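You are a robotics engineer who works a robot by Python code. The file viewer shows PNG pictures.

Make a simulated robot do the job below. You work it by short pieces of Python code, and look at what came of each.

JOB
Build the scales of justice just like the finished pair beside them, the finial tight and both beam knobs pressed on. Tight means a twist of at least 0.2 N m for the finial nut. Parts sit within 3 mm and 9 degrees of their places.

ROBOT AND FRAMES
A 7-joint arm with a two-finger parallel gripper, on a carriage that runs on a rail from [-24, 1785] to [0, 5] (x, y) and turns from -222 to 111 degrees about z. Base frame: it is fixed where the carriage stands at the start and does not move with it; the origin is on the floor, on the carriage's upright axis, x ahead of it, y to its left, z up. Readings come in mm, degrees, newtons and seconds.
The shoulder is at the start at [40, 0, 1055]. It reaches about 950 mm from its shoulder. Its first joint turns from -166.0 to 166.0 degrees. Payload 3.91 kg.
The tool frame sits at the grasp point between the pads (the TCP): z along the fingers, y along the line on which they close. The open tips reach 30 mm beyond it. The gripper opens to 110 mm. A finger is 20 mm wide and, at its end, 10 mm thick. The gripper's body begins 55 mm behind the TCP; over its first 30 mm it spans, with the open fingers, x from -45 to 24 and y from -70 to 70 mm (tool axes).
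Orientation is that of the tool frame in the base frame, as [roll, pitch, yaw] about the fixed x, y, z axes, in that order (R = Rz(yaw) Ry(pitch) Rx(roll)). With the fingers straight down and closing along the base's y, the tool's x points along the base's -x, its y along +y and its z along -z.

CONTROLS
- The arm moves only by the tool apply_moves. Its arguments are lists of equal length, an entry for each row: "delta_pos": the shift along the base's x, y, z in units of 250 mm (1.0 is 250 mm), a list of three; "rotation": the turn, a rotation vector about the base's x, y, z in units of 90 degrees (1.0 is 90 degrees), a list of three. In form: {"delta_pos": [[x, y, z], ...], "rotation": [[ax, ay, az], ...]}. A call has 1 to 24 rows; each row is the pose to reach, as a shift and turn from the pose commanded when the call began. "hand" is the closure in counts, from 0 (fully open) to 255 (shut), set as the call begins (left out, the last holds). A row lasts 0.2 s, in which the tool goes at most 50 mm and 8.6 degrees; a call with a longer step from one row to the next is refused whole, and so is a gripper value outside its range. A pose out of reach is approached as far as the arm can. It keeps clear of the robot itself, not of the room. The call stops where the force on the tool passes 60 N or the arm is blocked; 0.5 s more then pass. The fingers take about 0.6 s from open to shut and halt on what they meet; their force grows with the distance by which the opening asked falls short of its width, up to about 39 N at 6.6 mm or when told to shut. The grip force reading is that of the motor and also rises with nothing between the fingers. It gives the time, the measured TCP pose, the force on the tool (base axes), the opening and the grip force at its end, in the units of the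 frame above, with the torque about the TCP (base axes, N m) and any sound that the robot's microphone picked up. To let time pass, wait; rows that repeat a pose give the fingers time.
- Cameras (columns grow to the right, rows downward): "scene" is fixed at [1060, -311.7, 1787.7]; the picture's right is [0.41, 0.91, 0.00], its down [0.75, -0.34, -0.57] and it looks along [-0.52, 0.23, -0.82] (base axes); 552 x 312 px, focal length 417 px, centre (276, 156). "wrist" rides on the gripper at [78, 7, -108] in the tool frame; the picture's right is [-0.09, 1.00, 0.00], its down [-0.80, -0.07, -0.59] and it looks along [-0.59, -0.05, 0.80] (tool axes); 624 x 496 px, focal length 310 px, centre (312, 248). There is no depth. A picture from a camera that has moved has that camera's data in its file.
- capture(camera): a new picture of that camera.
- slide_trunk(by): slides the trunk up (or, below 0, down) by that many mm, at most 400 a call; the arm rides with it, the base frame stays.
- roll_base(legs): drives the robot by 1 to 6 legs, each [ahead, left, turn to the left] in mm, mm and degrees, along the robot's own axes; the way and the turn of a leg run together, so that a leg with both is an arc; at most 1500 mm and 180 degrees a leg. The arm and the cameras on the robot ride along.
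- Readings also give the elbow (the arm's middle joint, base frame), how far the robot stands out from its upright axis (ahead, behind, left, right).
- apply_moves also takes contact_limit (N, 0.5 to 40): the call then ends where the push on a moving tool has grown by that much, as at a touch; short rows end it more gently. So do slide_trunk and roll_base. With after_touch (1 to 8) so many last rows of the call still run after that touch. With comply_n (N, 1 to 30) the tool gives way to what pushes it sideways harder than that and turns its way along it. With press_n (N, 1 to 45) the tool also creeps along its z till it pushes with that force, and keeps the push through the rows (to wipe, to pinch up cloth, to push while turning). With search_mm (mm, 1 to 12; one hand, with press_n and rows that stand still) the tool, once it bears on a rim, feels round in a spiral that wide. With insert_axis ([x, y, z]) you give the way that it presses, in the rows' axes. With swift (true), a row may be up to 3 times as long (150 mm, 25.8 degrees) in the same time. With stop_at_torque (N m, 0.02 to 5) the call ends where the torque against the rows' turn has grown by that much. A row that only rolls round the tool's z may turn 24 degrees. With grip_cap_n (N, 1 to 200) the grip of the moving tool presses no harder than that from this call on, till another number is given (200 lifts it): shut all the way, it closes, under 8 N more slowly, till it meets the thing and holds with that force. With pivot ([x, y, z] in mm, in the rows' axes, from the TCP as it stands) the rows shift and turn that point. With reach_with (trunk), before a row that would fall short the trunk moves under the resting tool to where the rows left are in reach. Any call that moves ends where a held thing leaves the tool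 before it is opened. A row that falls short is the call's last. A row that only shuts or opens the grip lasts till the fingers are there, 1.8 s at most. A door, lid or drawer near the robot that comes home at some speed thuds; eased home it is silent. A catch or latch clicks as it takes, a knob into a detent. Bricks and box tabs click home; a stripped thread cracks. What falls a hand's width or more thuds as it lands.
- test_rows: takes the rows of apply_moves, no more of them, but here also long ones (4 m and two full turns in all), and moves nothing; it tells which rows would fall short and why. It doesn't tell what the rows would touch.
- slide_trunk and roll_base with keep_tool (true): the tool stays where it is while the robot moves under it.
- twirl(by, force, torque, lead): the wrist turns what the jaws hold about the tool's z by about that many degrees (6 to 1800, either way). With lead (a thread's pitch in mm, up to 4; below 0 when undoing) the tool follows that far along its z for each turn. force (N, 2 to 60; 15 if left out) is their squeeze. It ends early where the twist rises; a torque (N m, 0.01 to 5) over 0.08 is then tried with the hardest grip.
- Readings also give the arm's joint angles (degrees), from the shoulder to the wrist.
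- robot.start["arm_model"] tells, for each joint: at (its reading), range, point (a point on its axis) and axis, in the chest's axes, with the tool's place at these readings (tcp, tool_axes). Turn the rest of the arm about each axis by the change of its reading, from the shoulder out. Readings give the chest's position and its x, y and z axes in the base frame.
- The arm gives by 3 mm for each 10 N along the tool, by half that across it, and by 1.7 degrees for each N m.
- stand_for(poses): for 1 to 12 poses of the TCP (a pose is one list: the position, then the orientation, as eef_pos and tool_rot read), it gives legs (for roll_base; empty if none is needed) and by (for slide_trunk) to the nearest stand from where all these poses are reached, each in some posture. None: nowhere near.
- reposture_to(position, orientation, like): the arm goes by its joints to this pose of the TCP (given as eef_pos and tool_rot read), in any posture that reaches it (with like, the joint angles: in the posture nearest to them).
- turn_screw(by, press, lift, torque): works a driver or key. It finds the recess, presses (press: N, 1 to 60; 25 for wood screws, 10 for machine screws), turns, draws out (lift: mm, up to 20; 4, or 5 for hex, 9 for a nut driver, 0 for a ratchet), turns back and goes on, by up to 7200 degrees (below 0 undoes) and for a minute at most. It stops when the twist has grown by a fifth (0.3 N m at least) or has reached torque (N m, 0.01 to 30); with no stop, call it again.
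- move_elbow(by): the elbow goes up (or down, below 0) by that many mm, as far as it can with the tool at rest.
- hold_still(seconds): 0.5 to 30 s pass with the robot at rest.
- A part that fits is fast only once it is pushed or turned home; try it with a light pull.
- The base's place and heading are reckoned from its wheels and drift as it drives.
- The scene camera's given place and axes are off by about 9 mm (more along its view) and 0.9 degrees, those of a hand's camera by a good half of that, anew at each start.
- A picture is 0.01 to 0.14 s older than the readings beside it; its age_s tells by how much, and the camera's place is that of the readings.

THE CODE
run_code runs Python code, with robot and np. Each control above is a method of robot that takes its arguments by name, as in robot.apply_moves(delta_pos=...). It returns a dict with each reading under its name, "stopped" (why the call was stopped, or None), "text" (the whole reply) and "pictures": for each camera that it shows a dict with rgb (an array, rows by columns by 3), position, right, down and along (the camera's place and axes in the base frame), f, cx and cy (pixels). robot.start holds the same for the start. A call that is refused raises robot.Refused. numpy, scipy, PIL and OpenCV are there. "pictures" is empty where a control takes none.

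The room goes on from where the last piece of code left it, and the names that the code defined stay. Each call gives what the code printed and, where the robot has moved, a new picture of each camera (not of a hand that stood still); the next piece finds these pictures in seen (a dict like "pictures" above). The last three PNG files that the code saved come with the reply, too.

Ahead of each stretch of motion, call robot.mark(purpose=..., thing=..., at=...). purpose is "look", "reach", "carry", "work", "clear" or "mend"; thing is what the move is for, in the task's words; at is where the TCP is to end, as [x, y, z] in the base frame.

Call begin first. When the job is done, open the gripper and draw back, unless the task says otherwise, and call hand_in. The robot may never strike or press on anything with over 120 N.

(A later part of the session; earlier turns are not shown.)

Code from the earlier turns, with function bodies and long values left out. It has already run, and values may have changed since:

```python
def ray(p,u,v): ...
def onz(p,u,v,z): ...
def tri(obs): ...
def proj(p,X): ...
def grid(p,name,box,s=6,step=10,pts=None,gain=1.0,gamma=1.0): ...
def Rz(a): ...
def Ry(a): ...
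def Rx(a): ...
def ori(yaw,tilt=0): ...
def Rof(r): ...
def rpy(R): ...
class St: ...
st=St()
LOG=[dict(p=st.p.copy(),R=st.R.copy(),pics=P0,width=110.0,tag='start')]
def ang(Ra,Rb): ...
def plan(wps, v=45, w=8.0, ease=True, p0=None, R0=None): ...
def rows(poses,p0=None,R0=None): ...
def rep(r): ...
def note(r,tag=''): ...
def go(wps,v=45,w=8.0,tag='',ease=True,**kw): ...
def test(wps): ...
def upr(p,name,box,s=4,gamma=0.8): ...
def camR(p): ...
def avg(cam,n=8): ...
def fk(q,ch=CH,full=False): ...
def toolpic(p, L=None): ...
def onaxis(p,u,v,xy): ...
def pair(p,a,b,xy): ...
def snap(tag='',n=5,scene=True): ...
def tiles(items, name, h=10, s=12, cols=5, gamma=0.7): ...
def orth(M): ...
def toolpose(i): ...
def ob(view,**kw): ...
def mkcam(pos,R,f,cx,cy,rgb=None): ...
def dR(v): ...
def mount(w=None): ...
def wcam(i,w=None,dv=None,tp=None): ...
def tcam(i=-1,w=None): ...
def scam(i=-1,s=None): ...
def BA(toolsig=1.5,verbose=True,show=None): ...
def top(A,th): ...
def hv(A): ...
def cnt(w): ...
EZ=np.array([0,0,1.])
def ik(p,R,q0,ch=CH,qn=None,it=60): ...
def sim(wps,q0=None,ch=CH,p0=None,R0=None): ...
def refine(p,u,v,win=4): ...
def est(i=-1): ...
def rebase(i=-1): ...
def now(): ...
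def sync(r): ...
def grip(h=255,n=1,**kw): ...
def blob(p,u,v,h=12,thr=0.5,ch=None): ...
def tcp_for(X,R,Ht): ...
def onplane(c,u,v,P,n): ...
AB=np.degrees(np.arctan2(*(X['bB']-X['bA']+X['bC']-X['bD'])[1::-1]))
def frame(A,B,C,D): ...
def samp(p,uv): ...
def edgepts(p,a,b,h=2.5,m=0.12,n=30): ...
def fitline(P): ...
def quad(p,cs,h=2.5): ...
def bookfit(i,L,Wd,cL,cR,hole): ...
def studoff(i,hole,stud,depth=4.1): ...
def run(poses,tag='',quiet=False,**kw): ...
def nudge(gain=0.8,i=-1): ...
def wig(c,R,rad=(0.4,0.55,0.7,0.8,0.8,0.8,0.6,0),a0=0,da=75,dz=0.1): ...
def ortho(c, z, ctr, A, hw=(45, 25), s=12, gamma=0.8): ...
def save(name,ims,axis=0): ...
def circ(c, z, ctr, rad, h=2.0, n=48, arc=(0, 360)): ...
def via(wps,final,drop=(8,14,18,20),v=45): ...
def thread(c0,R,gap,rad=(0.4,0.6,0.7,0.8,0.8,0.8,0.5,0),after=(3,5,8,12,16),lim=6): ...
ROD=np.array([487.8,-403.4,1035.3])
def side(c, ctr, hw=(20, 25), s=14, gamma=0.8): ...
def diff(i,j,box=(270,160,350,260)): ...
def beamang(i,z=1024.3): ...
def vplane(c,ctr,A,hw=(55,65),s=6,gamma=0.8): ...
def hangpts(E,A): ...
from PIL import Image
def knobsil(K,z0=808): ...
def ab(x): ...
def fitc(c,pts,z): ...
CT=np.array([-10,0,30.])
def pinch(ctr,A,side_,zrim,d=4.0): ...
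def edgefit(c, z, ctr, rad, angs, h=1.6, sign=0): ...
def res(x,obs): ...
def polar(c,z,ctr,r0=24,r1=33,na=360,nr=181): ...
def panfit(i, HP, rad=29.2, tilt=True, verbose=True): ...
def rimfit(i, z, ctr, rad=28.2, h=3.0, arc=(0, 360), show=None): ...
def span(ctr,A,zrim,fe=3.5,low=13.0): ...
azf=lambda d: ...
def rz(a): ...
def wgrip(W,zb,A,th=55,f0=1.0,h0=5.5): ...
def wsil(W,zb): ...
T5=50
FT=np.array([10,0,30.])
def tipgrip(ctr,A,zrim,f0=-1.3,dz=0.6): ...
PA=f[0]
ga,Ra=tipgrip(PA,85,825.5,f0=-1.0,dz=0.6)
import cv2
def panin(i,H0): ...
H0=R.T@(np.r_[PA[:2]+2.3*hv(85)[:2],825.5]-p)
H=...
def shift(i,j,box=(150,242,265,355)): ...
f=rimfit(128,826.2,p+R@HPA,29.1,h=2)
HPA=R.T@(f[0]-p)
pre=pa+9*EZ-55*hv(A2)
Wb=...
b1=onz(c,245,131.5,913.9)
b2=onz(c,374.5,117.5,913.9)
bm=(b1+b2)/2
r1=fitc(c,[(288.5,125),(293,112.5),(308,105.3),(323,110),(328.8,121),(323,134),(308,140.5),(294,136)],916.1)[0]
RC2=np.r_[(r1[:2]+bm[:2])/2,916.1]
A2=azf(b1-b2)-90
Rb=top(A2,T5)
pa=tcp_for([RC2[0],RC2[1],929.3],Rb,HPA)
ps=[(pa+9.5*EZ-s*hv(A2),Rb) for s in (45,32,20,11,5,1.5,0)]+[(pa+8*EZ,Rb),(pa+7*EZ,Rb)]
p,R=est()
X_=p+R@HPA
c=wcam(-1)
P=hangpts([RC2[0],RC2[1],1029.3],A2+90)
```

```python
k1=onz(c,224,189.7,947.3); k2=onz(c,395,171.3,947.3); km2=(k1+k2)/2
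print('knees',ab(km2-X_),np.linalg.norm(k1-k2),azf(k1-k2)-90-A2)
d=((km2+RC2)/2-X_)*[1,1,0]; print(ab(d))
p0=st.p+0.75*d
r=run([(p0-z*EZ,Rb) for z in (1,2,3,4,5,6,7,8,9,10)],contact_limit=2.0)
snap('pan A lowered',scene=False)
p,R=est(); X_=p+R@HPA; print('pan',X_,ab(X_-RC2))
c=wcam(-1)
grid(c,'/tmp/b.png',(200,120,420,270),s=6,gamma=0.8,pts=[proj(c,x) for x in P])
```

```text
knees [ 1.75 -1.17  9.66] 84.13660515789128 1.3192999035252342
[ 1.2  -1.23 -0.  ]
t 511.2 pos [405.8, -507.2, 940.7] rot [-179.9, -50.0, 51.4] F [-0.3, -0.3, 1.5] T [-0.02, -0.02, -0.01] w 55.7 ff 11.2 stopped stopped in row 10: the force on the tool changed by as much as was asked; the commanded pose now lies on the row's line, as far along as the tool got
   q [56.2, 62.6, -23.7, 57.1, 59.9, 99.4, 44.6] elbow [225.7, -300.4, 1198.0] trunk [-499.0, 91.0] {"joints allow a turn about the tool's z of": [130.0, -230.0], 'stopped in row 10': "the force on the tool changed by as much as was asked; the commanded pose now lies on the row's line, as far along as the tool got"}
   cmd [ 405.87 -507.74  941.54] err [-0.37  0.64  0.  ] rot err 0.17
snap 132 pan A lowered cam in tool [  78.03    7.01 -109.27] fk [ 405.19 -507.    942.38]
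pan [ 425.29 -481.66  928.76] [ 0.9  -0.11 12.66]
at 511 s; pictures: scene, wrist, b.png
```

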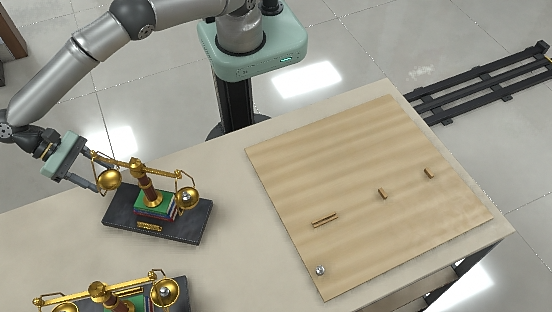

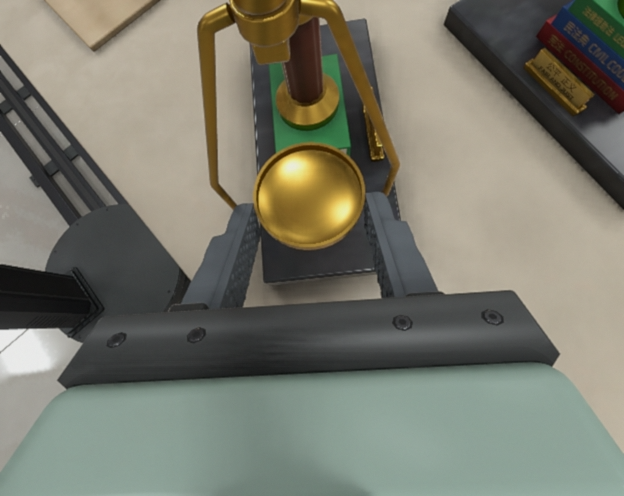

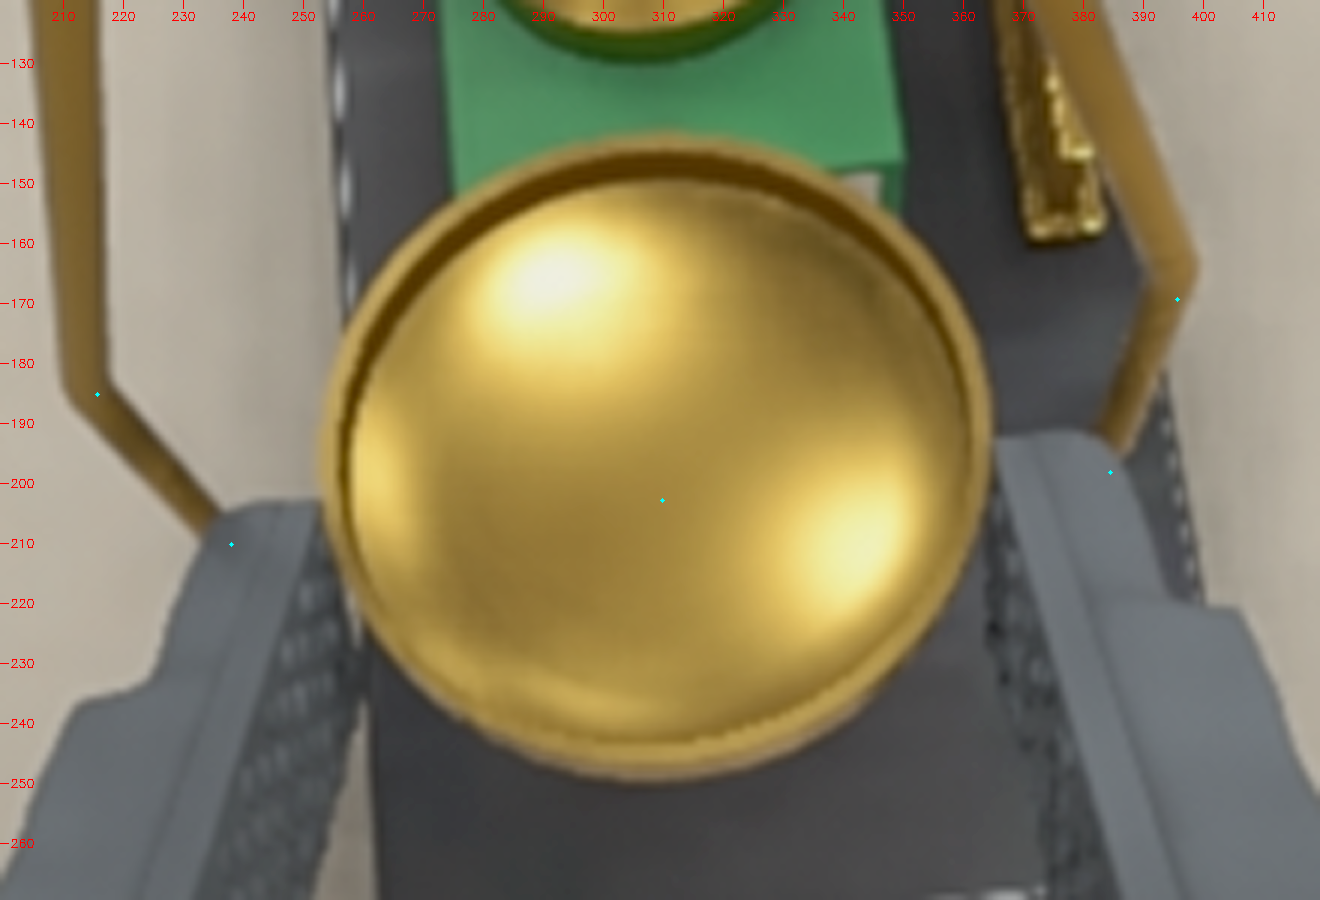

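```python
k1=onz(c,213.7,184.3,947.3); k2=onz(c,394.8,164.5,947.3); F=p+R@FT
print('wires ahead of tips',(k1-F)@hv(A2),(k2-F)@hv(A2),'side',((k1+k2)/2-F)@hv(A2+90))
assert min((k1-F)@hv(A2),(k2-F)@hv(A2))>1.8
p0=st.p.copy(); out=p0-50*hv(A2)+10*EZ
robot.mark(purpose='clear',thing='second pan',at=[float(x) for x in out])
r=grip(cnt(62.5))
snap('pan A let go',scene=False)
r=run([(p0-s*hv(A2)+z*EZ,Rb) for s,z in ((3,0.5),(10,1.5),(22,4),(36,7),(46,9),(50,10))])
snap('pan A placed')
a=LOG[-3]['pics']['wrist']['rgb'][130:260,200:420]; b=LOG[-2]['pics']['wrist']['rgb'][130:260,200:420]
Image.fromarray(np.hstack([a,b])).resize((1540,455),Image.BICUBIC).save('/tmp/a.png')
c=wcam(-1)
grid(c,'/tmp/b.png',(210,50,410,190),s=6,gamma=0.8,pts=[proj(c,x) for x in P]+[proj(c,np.r_[RC2[:2],929]+29*hv(a)) for a in range(0,360,20)])
```

```text
wires ahead of tips 2.9272617802345096 4.818219022816824 side 0.996885277732564
t 511.8 pos [405.8, -507.2, 940.7] rot [-179.9, -50.0, 51.4] F [-0.1, 1.4, -0.6] T [0.01, -0.01, -0.03] w 62.8 ff 0.0 stopped None
   q [56.2, 62.6, -23.7, 57.1, 59.9, 99.4, 44.6] elbow [225.7, -300.4, 1198.0] trunk [-499.0, 91.0] {'mean force': [0.0, 0.05, 0.02], "joints allow a turn about the tool's z of": [130.0, -230.0]}
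   cmd [ 405.87 -507.74  941.54] err [-0.37  0.64  0.  ] rot err 0.17
snap 133 pan A let go cam in tool [  78.03    7.01 -109.27] fk [ 405.19 -507.    942.38]
t 513.3 pos [376.0, -546.1, 952.8] rot [-179.8, -49.8, 51.6] F [-0.6, 0.3, -0.4] T [0.0, -0.02, -0.01] w 62.8 ff 0.1 stopped None
   q [61.9, 67.0, -23.4, 45.5, 59.5, 105.2, 47.6] elbow [197.6, -328.1, 1169.7] trunk [-499.0, 91.0] {"joints allow a turn about the tool's z of": [120.0, -230.0]}
   cmd [ 374.62 -546.78  951.54] err [0.45 0.8  1.69] rot err 0.49
snap 134 pan A placed cam in tool [  77.18    5.97 -110.1 ] fk [ 374.14 -545.86  953.66]
at 513 s; pictures: scene, wrist, a.png, b.png
```

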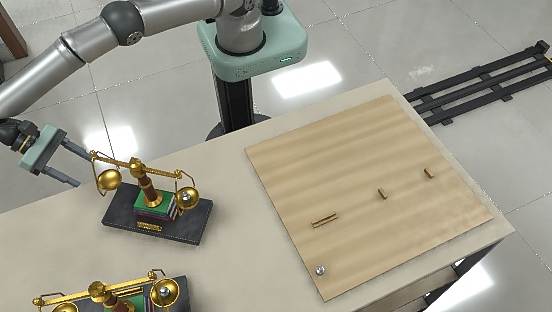

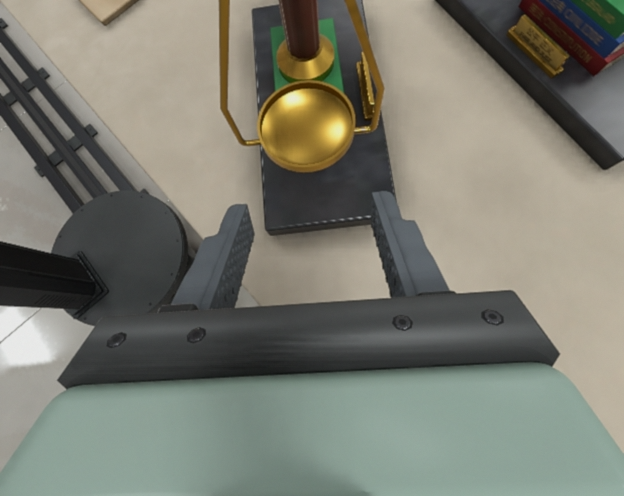

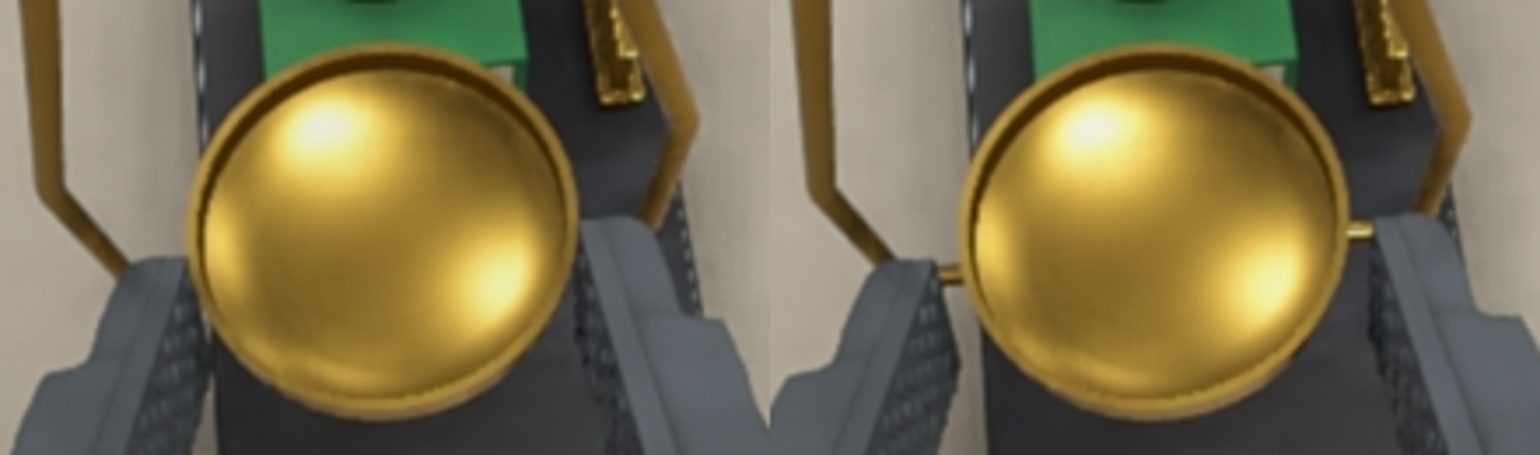

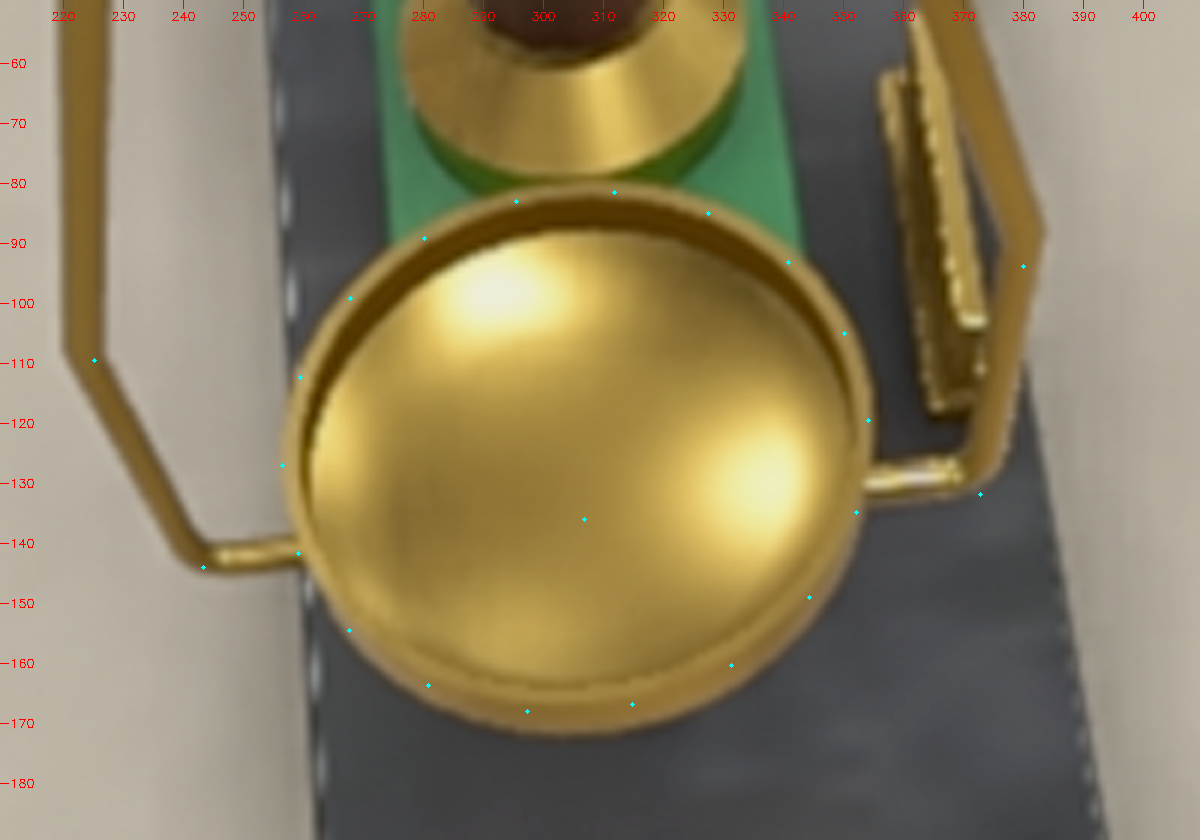

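```python
c=wcam(134)
k1=onz(c,223.3,108,947.3); k2=onz(c,380,88,947.3); km2=(k1+k2)/2; print(km2,azf(k1-k2)-90-AB,azf(ROD-km2)-AB)
print(fitc(c,[(256.3,125),(261,105),(274,90),(290,82),(307,79.3),(328,83.5),(345,96),(354,112),(355,124),(334,157),(302,166.3),(275,158)],929))
WB=np.array([801.2,-92.3,822.])
gw,Rw=wgrip(WB,808,33,h0=6.0)
W=[(np.array([305,-490,965.]),top(52,50)),(np.array([345,-270,968.]),top(45,52)),(np.array([560,-70,940.]),top(33,55)),(gw+38*EZ-20*hv(33),Rw)]
sim(W+[(gw,Rw)]); test(W+[(gw,Rw)])
robot.mark(purpose='reach',thing='second weight',at=[float(x) for x in gw])
ps=plan(W,v=46)+[(gw+29*EZ-14*hv(33),Rw),(gw+24*EZ-12*hv(33),Rw)]
r=run(ps,hand=cnt(38),grip_cap_n=22)
snap('over weight B')
c=wcam(-1); u,v=proj(c,WB); u=int(u);v=int(v)
grid(c,'/tmp/b.png',(u-35,v-40,u+35,v+35),s=12,step=5,gamma=0.8,pts=[proj(c,x) for x in wsil(WB,808)])
```

```text
[ 425.99 -480.05  947.3 ] -0.8064808533088765 -2.63422010368361
(array([ 425.56, -481.08,   29.27]), np.float64(0.31))
[ 305. -490.  965.] q [ 65.  52. -17.  74.  48.  96.  36.] err 0.0 elbow [ 166. -295. 1263.] wrist [ 208. -614. 1097.]
[ 345. -270.  968.] q [ 60.  27.  -5. 121.  55.  69.  32.] err 0.0 elbow [ 142. -178. 1378.] wrist [ 231. -384. 1094.]
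[560. -70. 940.] q [ 29.  30.   7. 125. 103.  41.  30.] err 0.0 elbow [ 238. -104. 1366.] wrist [ 419. -162. 1058.]
[ 769. -113.  877.] q [19. 58. -0. 77. 86. 41. 59.] err 0.0 elbow [ 364. -111. 1224.] wrist [ 629. -204.  995.]
[ 786. -102.  839.] q [18. 64.  0. 72. 87. 39. 58.] err 0.0 elbow [ 381. -110. 1190.] wrist [ 645. -194.  957.]
every row is in reach
t 518.1 pos [776.0, -108.0, 862.2] rot [179.9, -54.9, 33.4] F [0.3, 0.0, -0.3] T [-0.03, -0.03, 0.01] w 37.5 ff 0.0 stopped None
   q [13.7, 60.5, -8.1, 75.2, 91.7, 44.7, 58.7] elbow [378.2, -88.1, 1206.7] trunk [-499.0, 91.0] {"joints allow a turn about the tool's z of": [110.0, -230.0]}
   cmd [ 776.18 -108.55  863.4 ] err [-0.54  0.93 -0.91] rot err 0.34
snap 135 over weight B cam in tool [  77.97    8.3  -109.92] fk [ 775.27 -107.24  862.77]
at 518 s; pictures: scene, wrist, b.png
```

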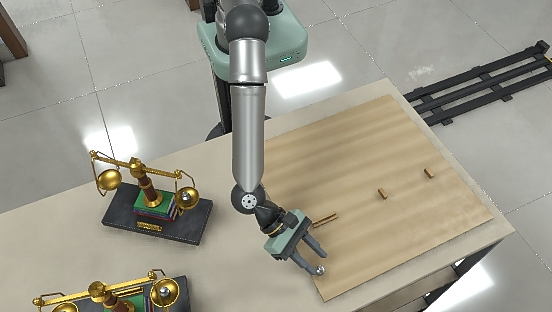

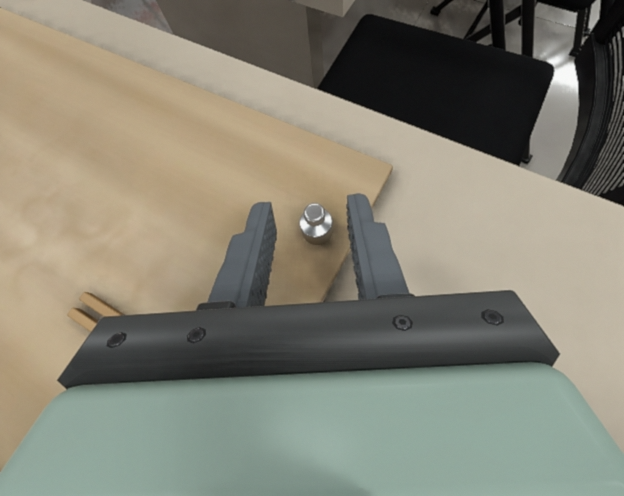

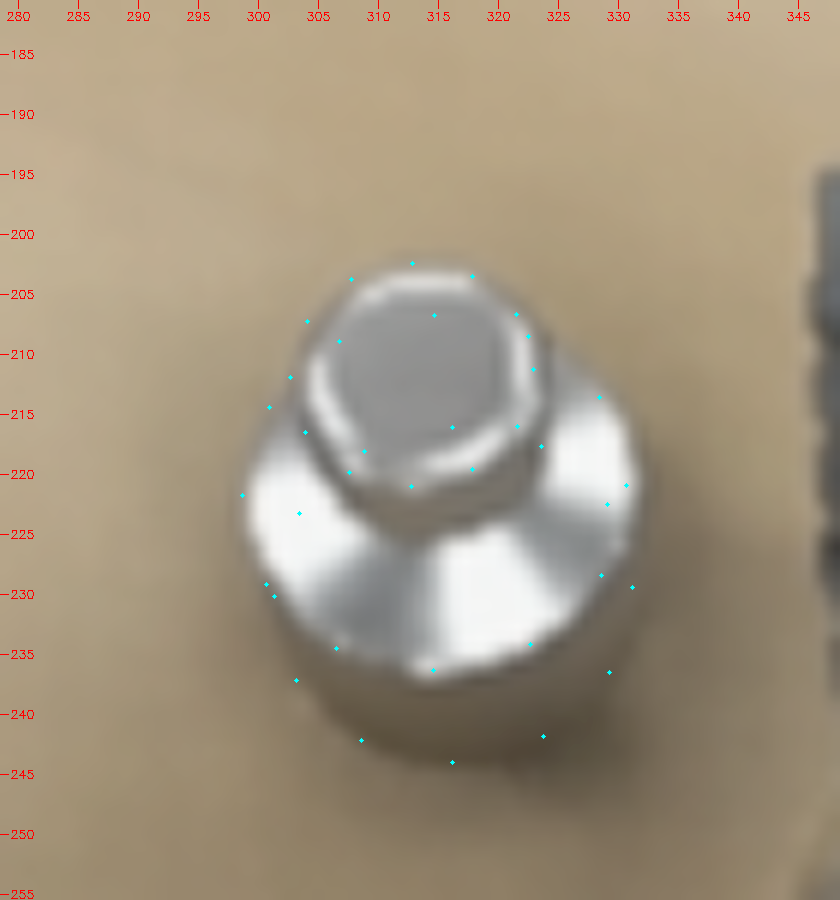

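```python
u,v=proj(c,np.r_[WB[:2],822]); WB=onz(c,u+0.7,v+0.2,822); print(WB)
gw,Rw=wgrip(WB,808,33,h0=6.0)
p,R=est(135); print(p-st.p); gw=gw-0.6*(p-st.p)
r=run([(gw+z*EZ-s*hv(33),Rw) for z,s in ((17,8),(10,4),(4.5,1.5),(1.5,0.3),(0,0))],contact_limit=3)
assert not r['stopped']
r=grip(255,grip_cap_n=22)
snap('weight B gripped',scene=False)
c=wcam(-1); p,R=est(); print(p+R@CT, R.T@(np.r_[WB[:2],808]-p))
u,v=proj(c,WB); u=int(u);v=int(v)
grid(c,'/tmp/b.png',(u-35,v-45,u+35,v+35),s=12,step=5,gamma=0.8,pts=[proj(c,x) for x in wsil(WB,808)])
```

```text
[801.29 -92.74 822.  ]
[-0.61  0.24 -0.62]
t 519.7 pos [786.4, -102.4, 839.6] rot [179.8, -55.0, 33.4] F [0.1, -0.8, -0.6] T [0.0, 0.02, 0.0] w 37.5 ff 0.0 stopped None
   q [13.6, 64.1, -7.4, 71.7, 92.3, 43.7, 58.6] elbow [388.4, -89.5, 1186.8] trunk [-499.0, 91.0] {"joints allow a turn about the tool's z of": [110.0, -230.0]}
   cmd [ 786.69 -102.6   839.77] err [-0.39 -0.25 -0.15] rot err 0.26
t 521.2 pos [786.4, -102.3, 839.6] rot [179.8, -55.0, 33.4] F [0.0, 0.2, -0.4] T [-0.02, -0.03, -0.01] w 19.0 ff 22.9 stopped None
   q [13.6, 64.1, -7.4, 71.7, 92.2, 43.7, 58.6] elbow [388.4, -89.5, 1186.8] trunk [-499.0, 91.0] {'mean force': [0.22, 0.03, 0.15], "joints allow a turn about the tool's z of": [110.0, -230.0]}
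   cmd [ 786.69 -102.6   839.77] err [-0.48 -0.18 -0.23] rot err 0.26
snap 136 weight B gripped cam in tool [  78.28    7.04 -109.43] fk [ 786.02 -103.27  839.48]
[801.64 -92.44 814.49] [-15.57   0.06  33.35]
at 521 s; pictures: scene, wrist, b.png
```

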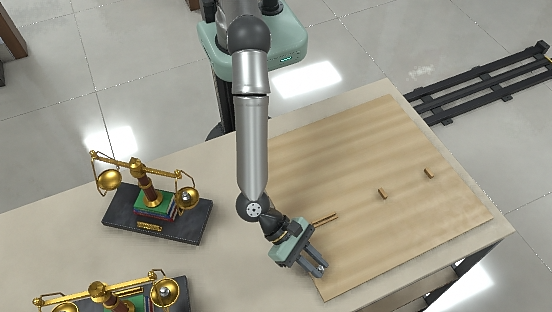

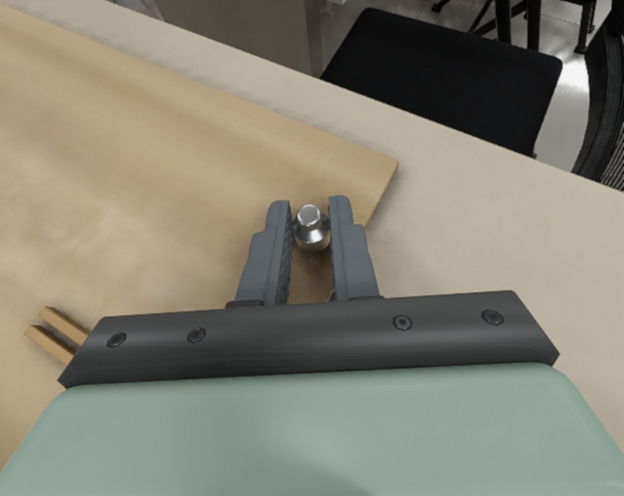

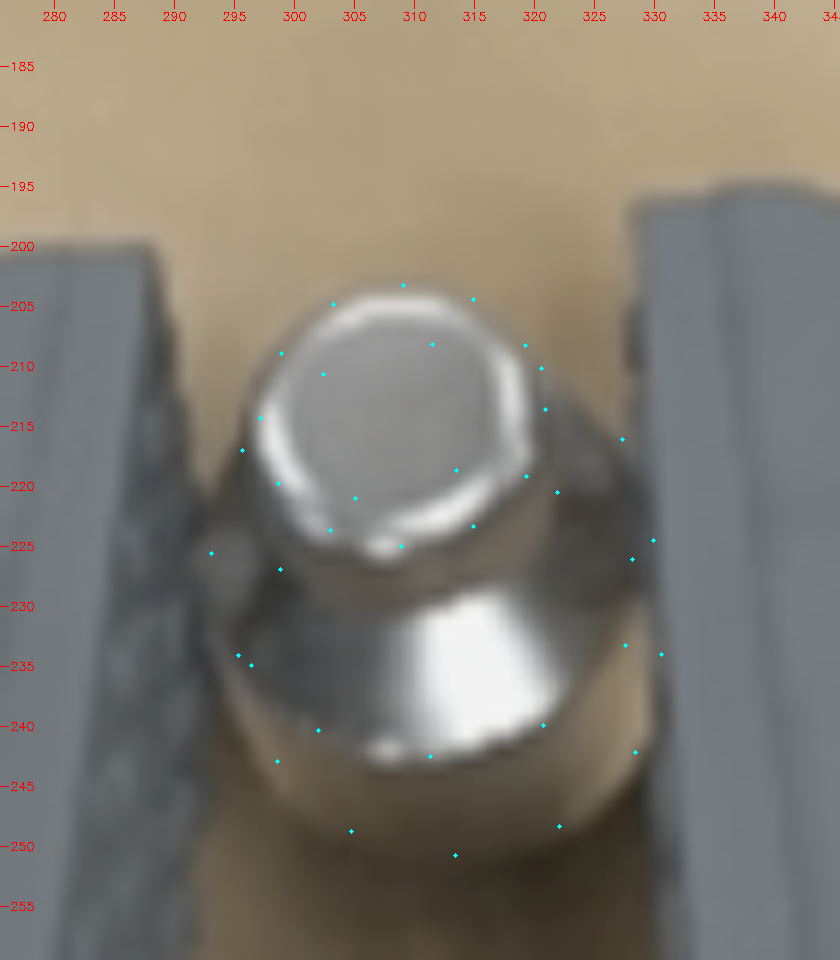

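```python
HW=R.T@(np.r_[WB[:2],808]-0.15*hv(33)+0.3*hv(123)-p); print(HW)
PC2=np.array([425.4,-481.1,929.])
AW=51.5; Rv=top(AW,55)
pw=tcp_for([PC2[0],PC2[1],918.3],Rv,HW); print(pw)
pre=pw+18*EZ-48*hv(AW)
W=[(st.p+55*EZ-10*hv(33),Rw),(np.array([560,-70,945.]),top(33,55)),(np.array([345,-270,970.]),top(45,55)),(np.array([315,-485,972.]),top(51,55)),(pre-6*hv(AW)+14*hv(AW+90),Rv)]
sim(W+[(pre,Rv)]); test(W+[(pre,Rv),(pw+18*EZ,Rv),(pw,Rv)])
robot.mark(purpose='carry',thing='second weight',at=[float(x) for x in pw])
ps=plan(W,v=44)+[(pre-2*hv(AW)+4*hv(AW+90),Rv),(pre,Rv)]
r=run(ps)
snap('weight B before pan')
c=wcam(-1)
grid(c,'/tmp/b.png',(210,100,410,260),s=6,gamma=0.8,pts=[proj(c,PC2+29.05*hv(a)) for a in range(0,360,20)])
```

```text
[-15.66  -0.24  33.23]
[ 414.24 -495.52  950.18]
[ 778. -108.  895.] q [15. 57. -6. 76. 88. 43. 62.] err 0.0 elbow [ 368.  -91. 1229.] wrist [ 638. -200. 1012.]
[560. -70. 945.] q [ 20.  29.  -3. 125. 103.  46.  32.] err 0.0 elbow [ 245.  -78. 1369.] wrist [ 419. -162. 1063.]
[ 345. -270.  970.] q [ 56.  28. -10. 121.  58.  73.  29.] err 0.0 elbow [ 153. -179. 1374.] wrist [ 226. -389. 1088.]
[ 315. -485.  972.] q [71. 52. -6. 73. 45. 96. 40.] err 0.0 elbow [ 140. -305. 1262.] wrist [ 209. -616. 1090.]
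[ 370. -529.  968.] q [ 70.  62.  -3.  52.  47. 101.  50.] err 0.0 elbow [ 160. -333. 1199.] wrist [ 265. -661. 1086.]
[ 384. -533.  968.] q [ 70.  64.  -2.  48.  46. 101.  53.] err 0.0 elbow [ 165. -336. 1187.] wrist [ 280. -665. 1086.]
every row is in reach
t 526.2 pos [384.6, -533.3, 968.9] rot [180.0, -54.8, 51.7] F [-0.4, -0.4, 0.1] T [-0.02, 0.03, -0.01] w 19.0 ff 22.7 stopped None
   q [62.0, 65.6, -21.2, 47.5, 61.4, 107.2, 48.6] elbow [201.2, -317.1, 1176.9] trunk [-499.0, 91.0] {"joints allow a turn about the tool's z of": [120.0, -230.0]}
   cmd [ 384.36 -533.09  968.18] err [-0.34 -0.34  0.81] rot err 0.28
snap 137 weight B before pan cam in tool [  77.18    7.35 -109.87] fk [ 383.44 -533.55  969.09]
at 526 s; pictures: scene, wrist, b.png
```

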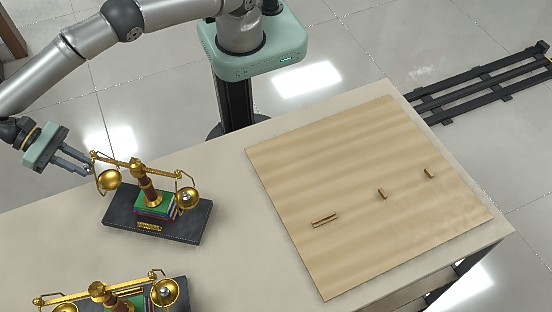

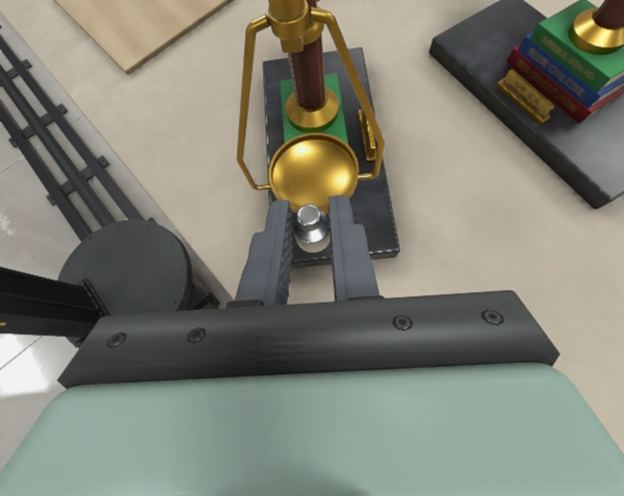

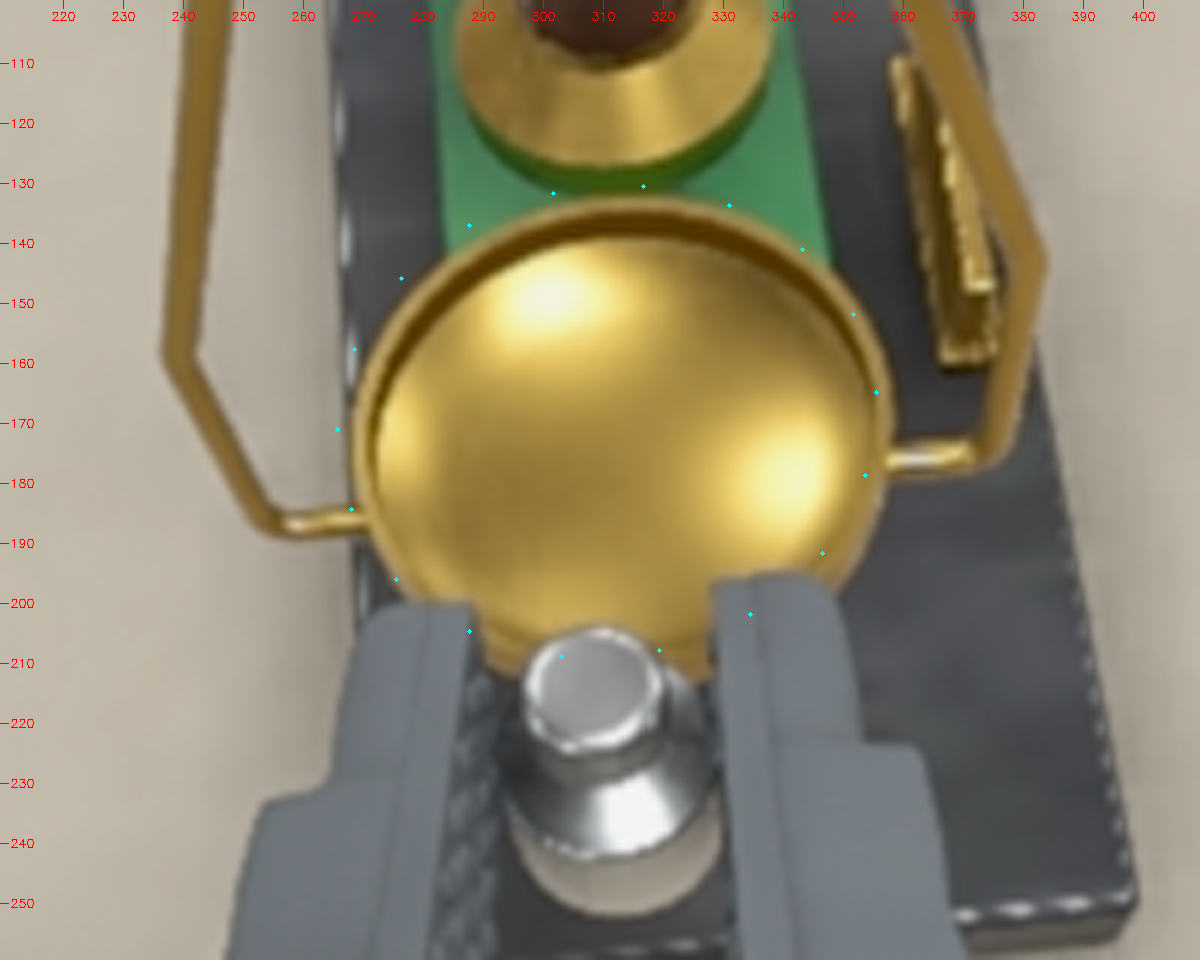

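```python
u,v=proj(c,PC2); PCn=onz(c,u+2.5,v+1.2,929); print(PCn)
PC2=0.7*PCn+0.3*PC2
pw=tcp_for([PC2[0],PC2[1],918.3],Rv,HW)
tg=pw+0.3*hv(AW)
ps=[(tg+18*EZ-s*hv(AW),Rv) for s in (36,22,10,3)]+[(tg+z*EZ,Rv) for z in (15,10,6.5,4.5)]
r=run(ps,contact_limit=2.5)
snap('weight B above pan',scene=False)
p,R=est(); Wb_=p+R@HW; print('weight bottom',Wb_,ab(Wb_-PC2))
c=wcam(-1)
grid(c,'/tmp/b.png',(230,150,390,290),s=7,gamma=0.8,pts=[proj(c,np.r_[Wb_[:2],929]+29.05*hv(a)) for a in range(0,360,20)])
```

```text
[ 425.97 -482.9   929.  ]
t 529.1 pos [414.1, -497.0, 956.2] rot [180.0, -54.8, 51.7] F [-0.1, -0.1, -0.8] T [0.02, -0.01, 0.01] w 19.0 ff 22.5 stopped None
   q [56.5, 62.0, -22.3, 57.7, 62.4, 102.1, 45.6] elbow [223.8, -301.9, 1201.5] trunk [-499.0, 91.0] {"joints allow a turn about the tool's z of": [130.0, -230.0]}
   cmd [ 414.82 -496.55  954.68] err [-0.15  0.06  1.59] rot err 0.28
snap 138 weight B above pan cam in tool [  79.54    7.67 -108.27] fk [ 415.24 -495.96  956.34]
weight bottom [ 425.8  -482.22  924.77] [ 0.11  0.08 -4.23]
at 529 s; pictures: scene, wrist, b.png
```

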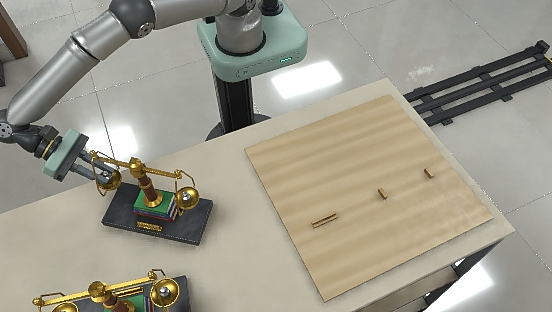

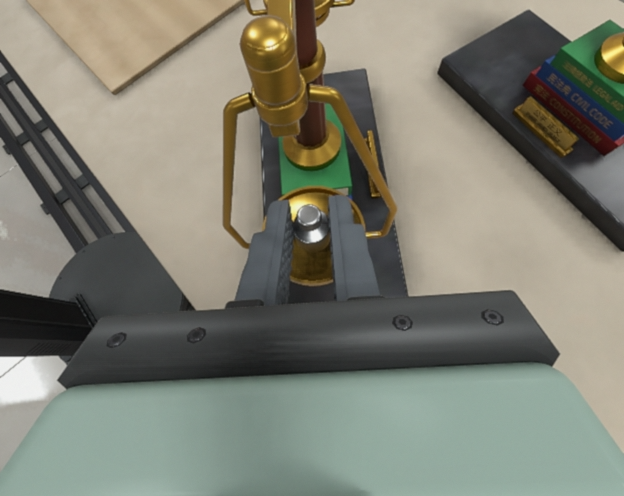

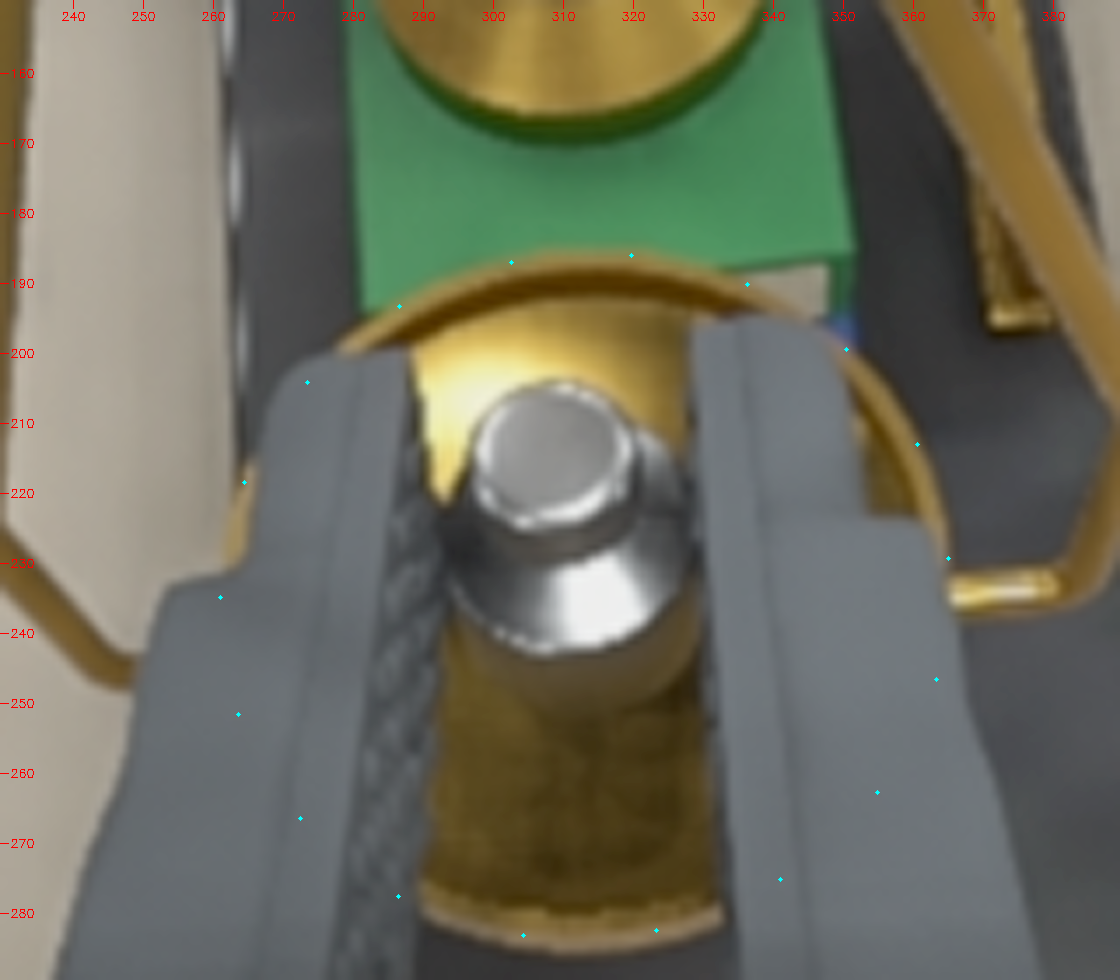

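```python
p0=st.p.copy()
r=run([(p0-z*EZ,Rv) for z in (1.2,2.5,3.7,4.7,5.5,6.2)],contact_limit=2.0)
snap('weight B down',scene=False)
p,R=est(); Wb_=p+R@HW; print('weight bottom',Wb_,ab(Wb_-PC2),'corner',p+R@CT)
c=wcam(-1)
grid(c,'/tmp/b.png',(230,150,390,290),s=7,gamma=0.8,pts=[proj(c,np.r_[Wb_[:2],929]+29.05*hv(a)) for a in range(0,360,20)])
```

```text
t 531.1 pos [415.2, -497.2, 949.8] rot [180.0, -54.8, 51.7] F [-0.2, -0.5, 1.0] T [-0.03, 0.0, -0.01] w 19.0 ff 23.0 stopped stopped in row 6: the force on the tool changed by as much as was asked; the commanded pose now lies on the row's line, as far along as the tool got
   q [56.5, 62.5, -22.1, 57.8, 62.4, 101.7, 45.2] elbow [221.7, -303.1, 1199.0] trunk [-499.0, 91.0] {"joints allow a turn about the tool's z of": [130.0, -230.0], 'stopped in row 6': "the force on the tool changed by as much as was asked; the commanded pose now lies on the row's line, as far along as the tool got"}
   cmd [ 414.82 -496.55  949.8 ] err [0.78 0.31 0.  ] rot err 0.28
snap 139 weight B down cam in tool [  77.9     6.36 -108.84] fk [ 416.   -495.28  949.8 ]
weight bottom [ 426.28 -482.09  918.06] [  0.5   -0.22 -10.94] corner [ 426.85 -481.76  924.55]
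at 531 s; pictures: scene, wrist, b.png
```

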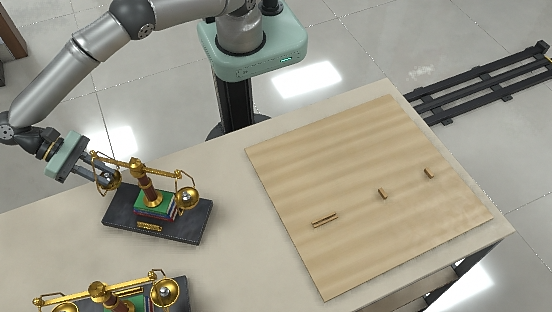

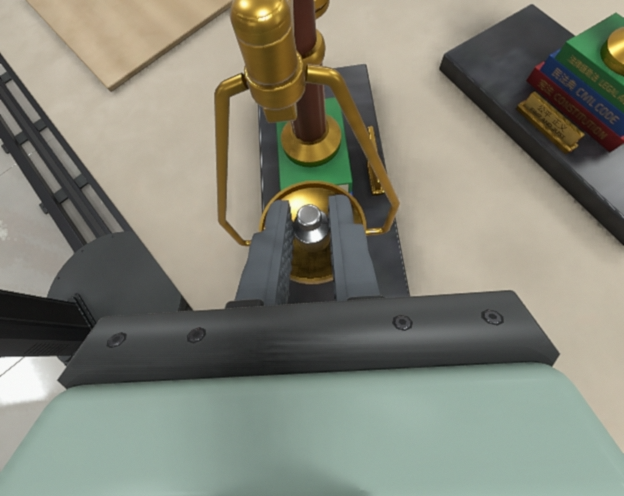

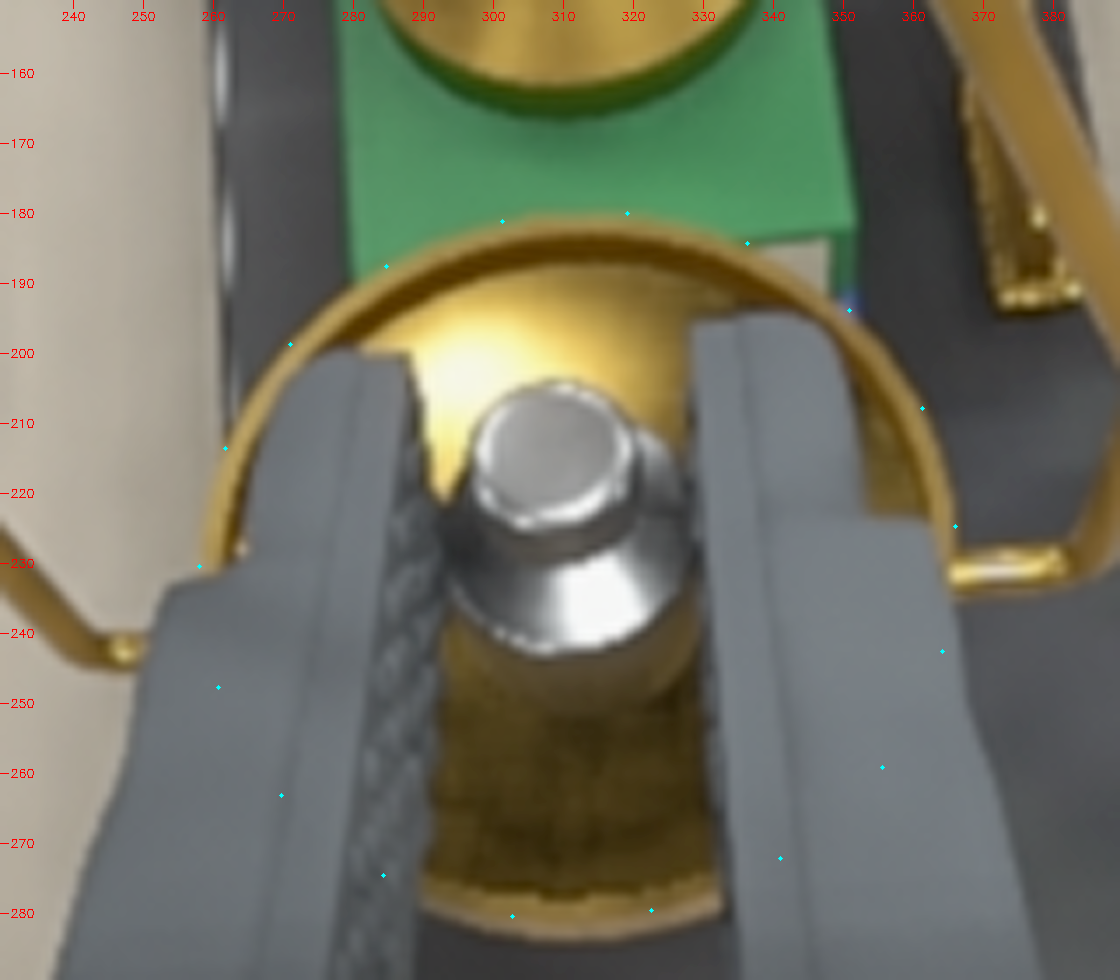

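```python
p0=st.p.copy()
out=p0-55*hv(AW)+22*EZ
robot.mark(purpose='clear',thing='second weight',at=[float(x) for x in out])
r=grip(cnt(26.5))
r=run([(p0-s*hv(AW)+z*EZ,Rv) for s,z in ((0,3),(1,8),(6,13),(17,17),(33,20),(48,21.5),(55,22))])
snap('weight B placed')
c=wcam(-1)
grid(c,'/tmp/a.png',(220,110,400,230),s=7,gamma=0.8,pts=[proj(c,PC2+29.05*hv(a)) for a in range(0,360,20)]+[proj(c,x) for x in wsil(PC2,918.1)])
K1=np.array([550.3,-326.0,1029.3]); RK=top(141.2,0)
gk=K1+EZ*31.6
W=[(np.array([328,-472,1035.]),top(72,37)),(np.array([415,-330,1112.]),top(118,12)),(np.array([520,-322,1112.]),top(138,2)),(gk+40*EZ,RK)]
sim(W); test(W)
robot.mark(purpose='mend',thing='second beam knob',at=[float(x) for x in gk])
ps=plan(W,v=45)+[(gk+z*EZ,RK) for z in (31,26,24)]
r=run(ps)
snap('over knob B again')
c=wcam(-1)
grid(c,'/tmp/b.png',(280,165,340,225),s=14,step=5,gamma=0.8,pts=[proj(c,x) for x in knobsil(K1,1029.3)[:12]]+[proj(c,K1+11.5*EZ)])
```

```text
t 531.6 pos [415.2, -497.2, 949.8] rot [180.0, -54.8, 51.7] F [0.5, 0.3, 0.4] T [-0.02, -0.04, -0.02] w 26.8 ff 0.1 stopped None
   q [56.5, 62.5, -22.1, 57.8, 62.4, 101.7, 45.2] elbow [221.7, -303.1, 1199.0] trunk [-499.0, 91.0] {'mean force': [0.04, -0.38, 0.31], "joints allow a turn about the tool's z of": [130.0, -230.0]}
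   cmd [ 414.82 -496.55  949.8 ] err [ 0.78  0.31 -0.05] rot err 0.28
t 533.4 pos [379.5, -540.2, 971.8] rot [180.0, -54.8, 51.8] F [0.4, -0.4, 0.5] T [-0.02, 0.03, 0.03] w 26.8 ff 0.0 stopped None
   q [62.6, 66.7, -21.7, 45.0, 62.0, 108.4, 49.4] elbow [194.1, -329.5, 1171.8] trunk [-499.0, 91.0] {"joints allow a turn about the tool's z of": [120.0, -230.0]}
   cmd [ 380.58 -539.59  971.8 ] err [ 0.22  0.61 -0.66] rot err 0.36
snap 140 weight B placed cam in tool [  78.23    8.02 -108.03] fk [ 382.12 -537.76  970.47]
[ 328. -472. 1035.] q [ 61.  45. -12.  68.  30.  99.  33.] err 0.0 elbow [ 178. -260. 1299.] wrist [ 290. -589. 1199.]
[ 415. -330. 1112.] q [43. 23.  1. 85.  4. 83. 18.] err 0.0 elbow [ 176. -127. 1389.] wrist [ 435. -368. 1313.]
[ 520. -322. 1112.] q [36. 31.  3. 73. -1. 79.  9.] err 0.0 elbow [ 225. -131. 1364.] wrist [ 525. -327. 1317.]
[ 550. -326. 1101.] q [34. 34.  2. 68. -1. 77.  7.] err 0.0 elbow [ 245. -136. 1348.] wrist [ 550. -326. 1306.]
every row is in reach
t 537.4 pos [549.3, -324.9, 1083.6] rot [-179.9, 0.0, 141.1] F [-1.5, 0.0, -0.3] T [0.0, 0.0, -0.02] w 26.8 ff 0.1 stopped None
   q [19.3, 36.2, -22.3, 70.1, 13.2, 76.1, -2.0] elbow [272.1, -96.7, 1341.4] trunk [-499.0, 91.0] {"joints allow a turn about the tool's z of": [190.0, -190.0]}
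   cmd [ 550.3 -326.  1084.9] err [ 0.2   1.62 -0.96] rot err 0.14
snap 141 over knob B again cam in tool [  76.07    6.66 -110.01] fk [ 551.7  -323.85 1084.28]
at 537 s; pictures: scene, wrist, a.png, b.png
```

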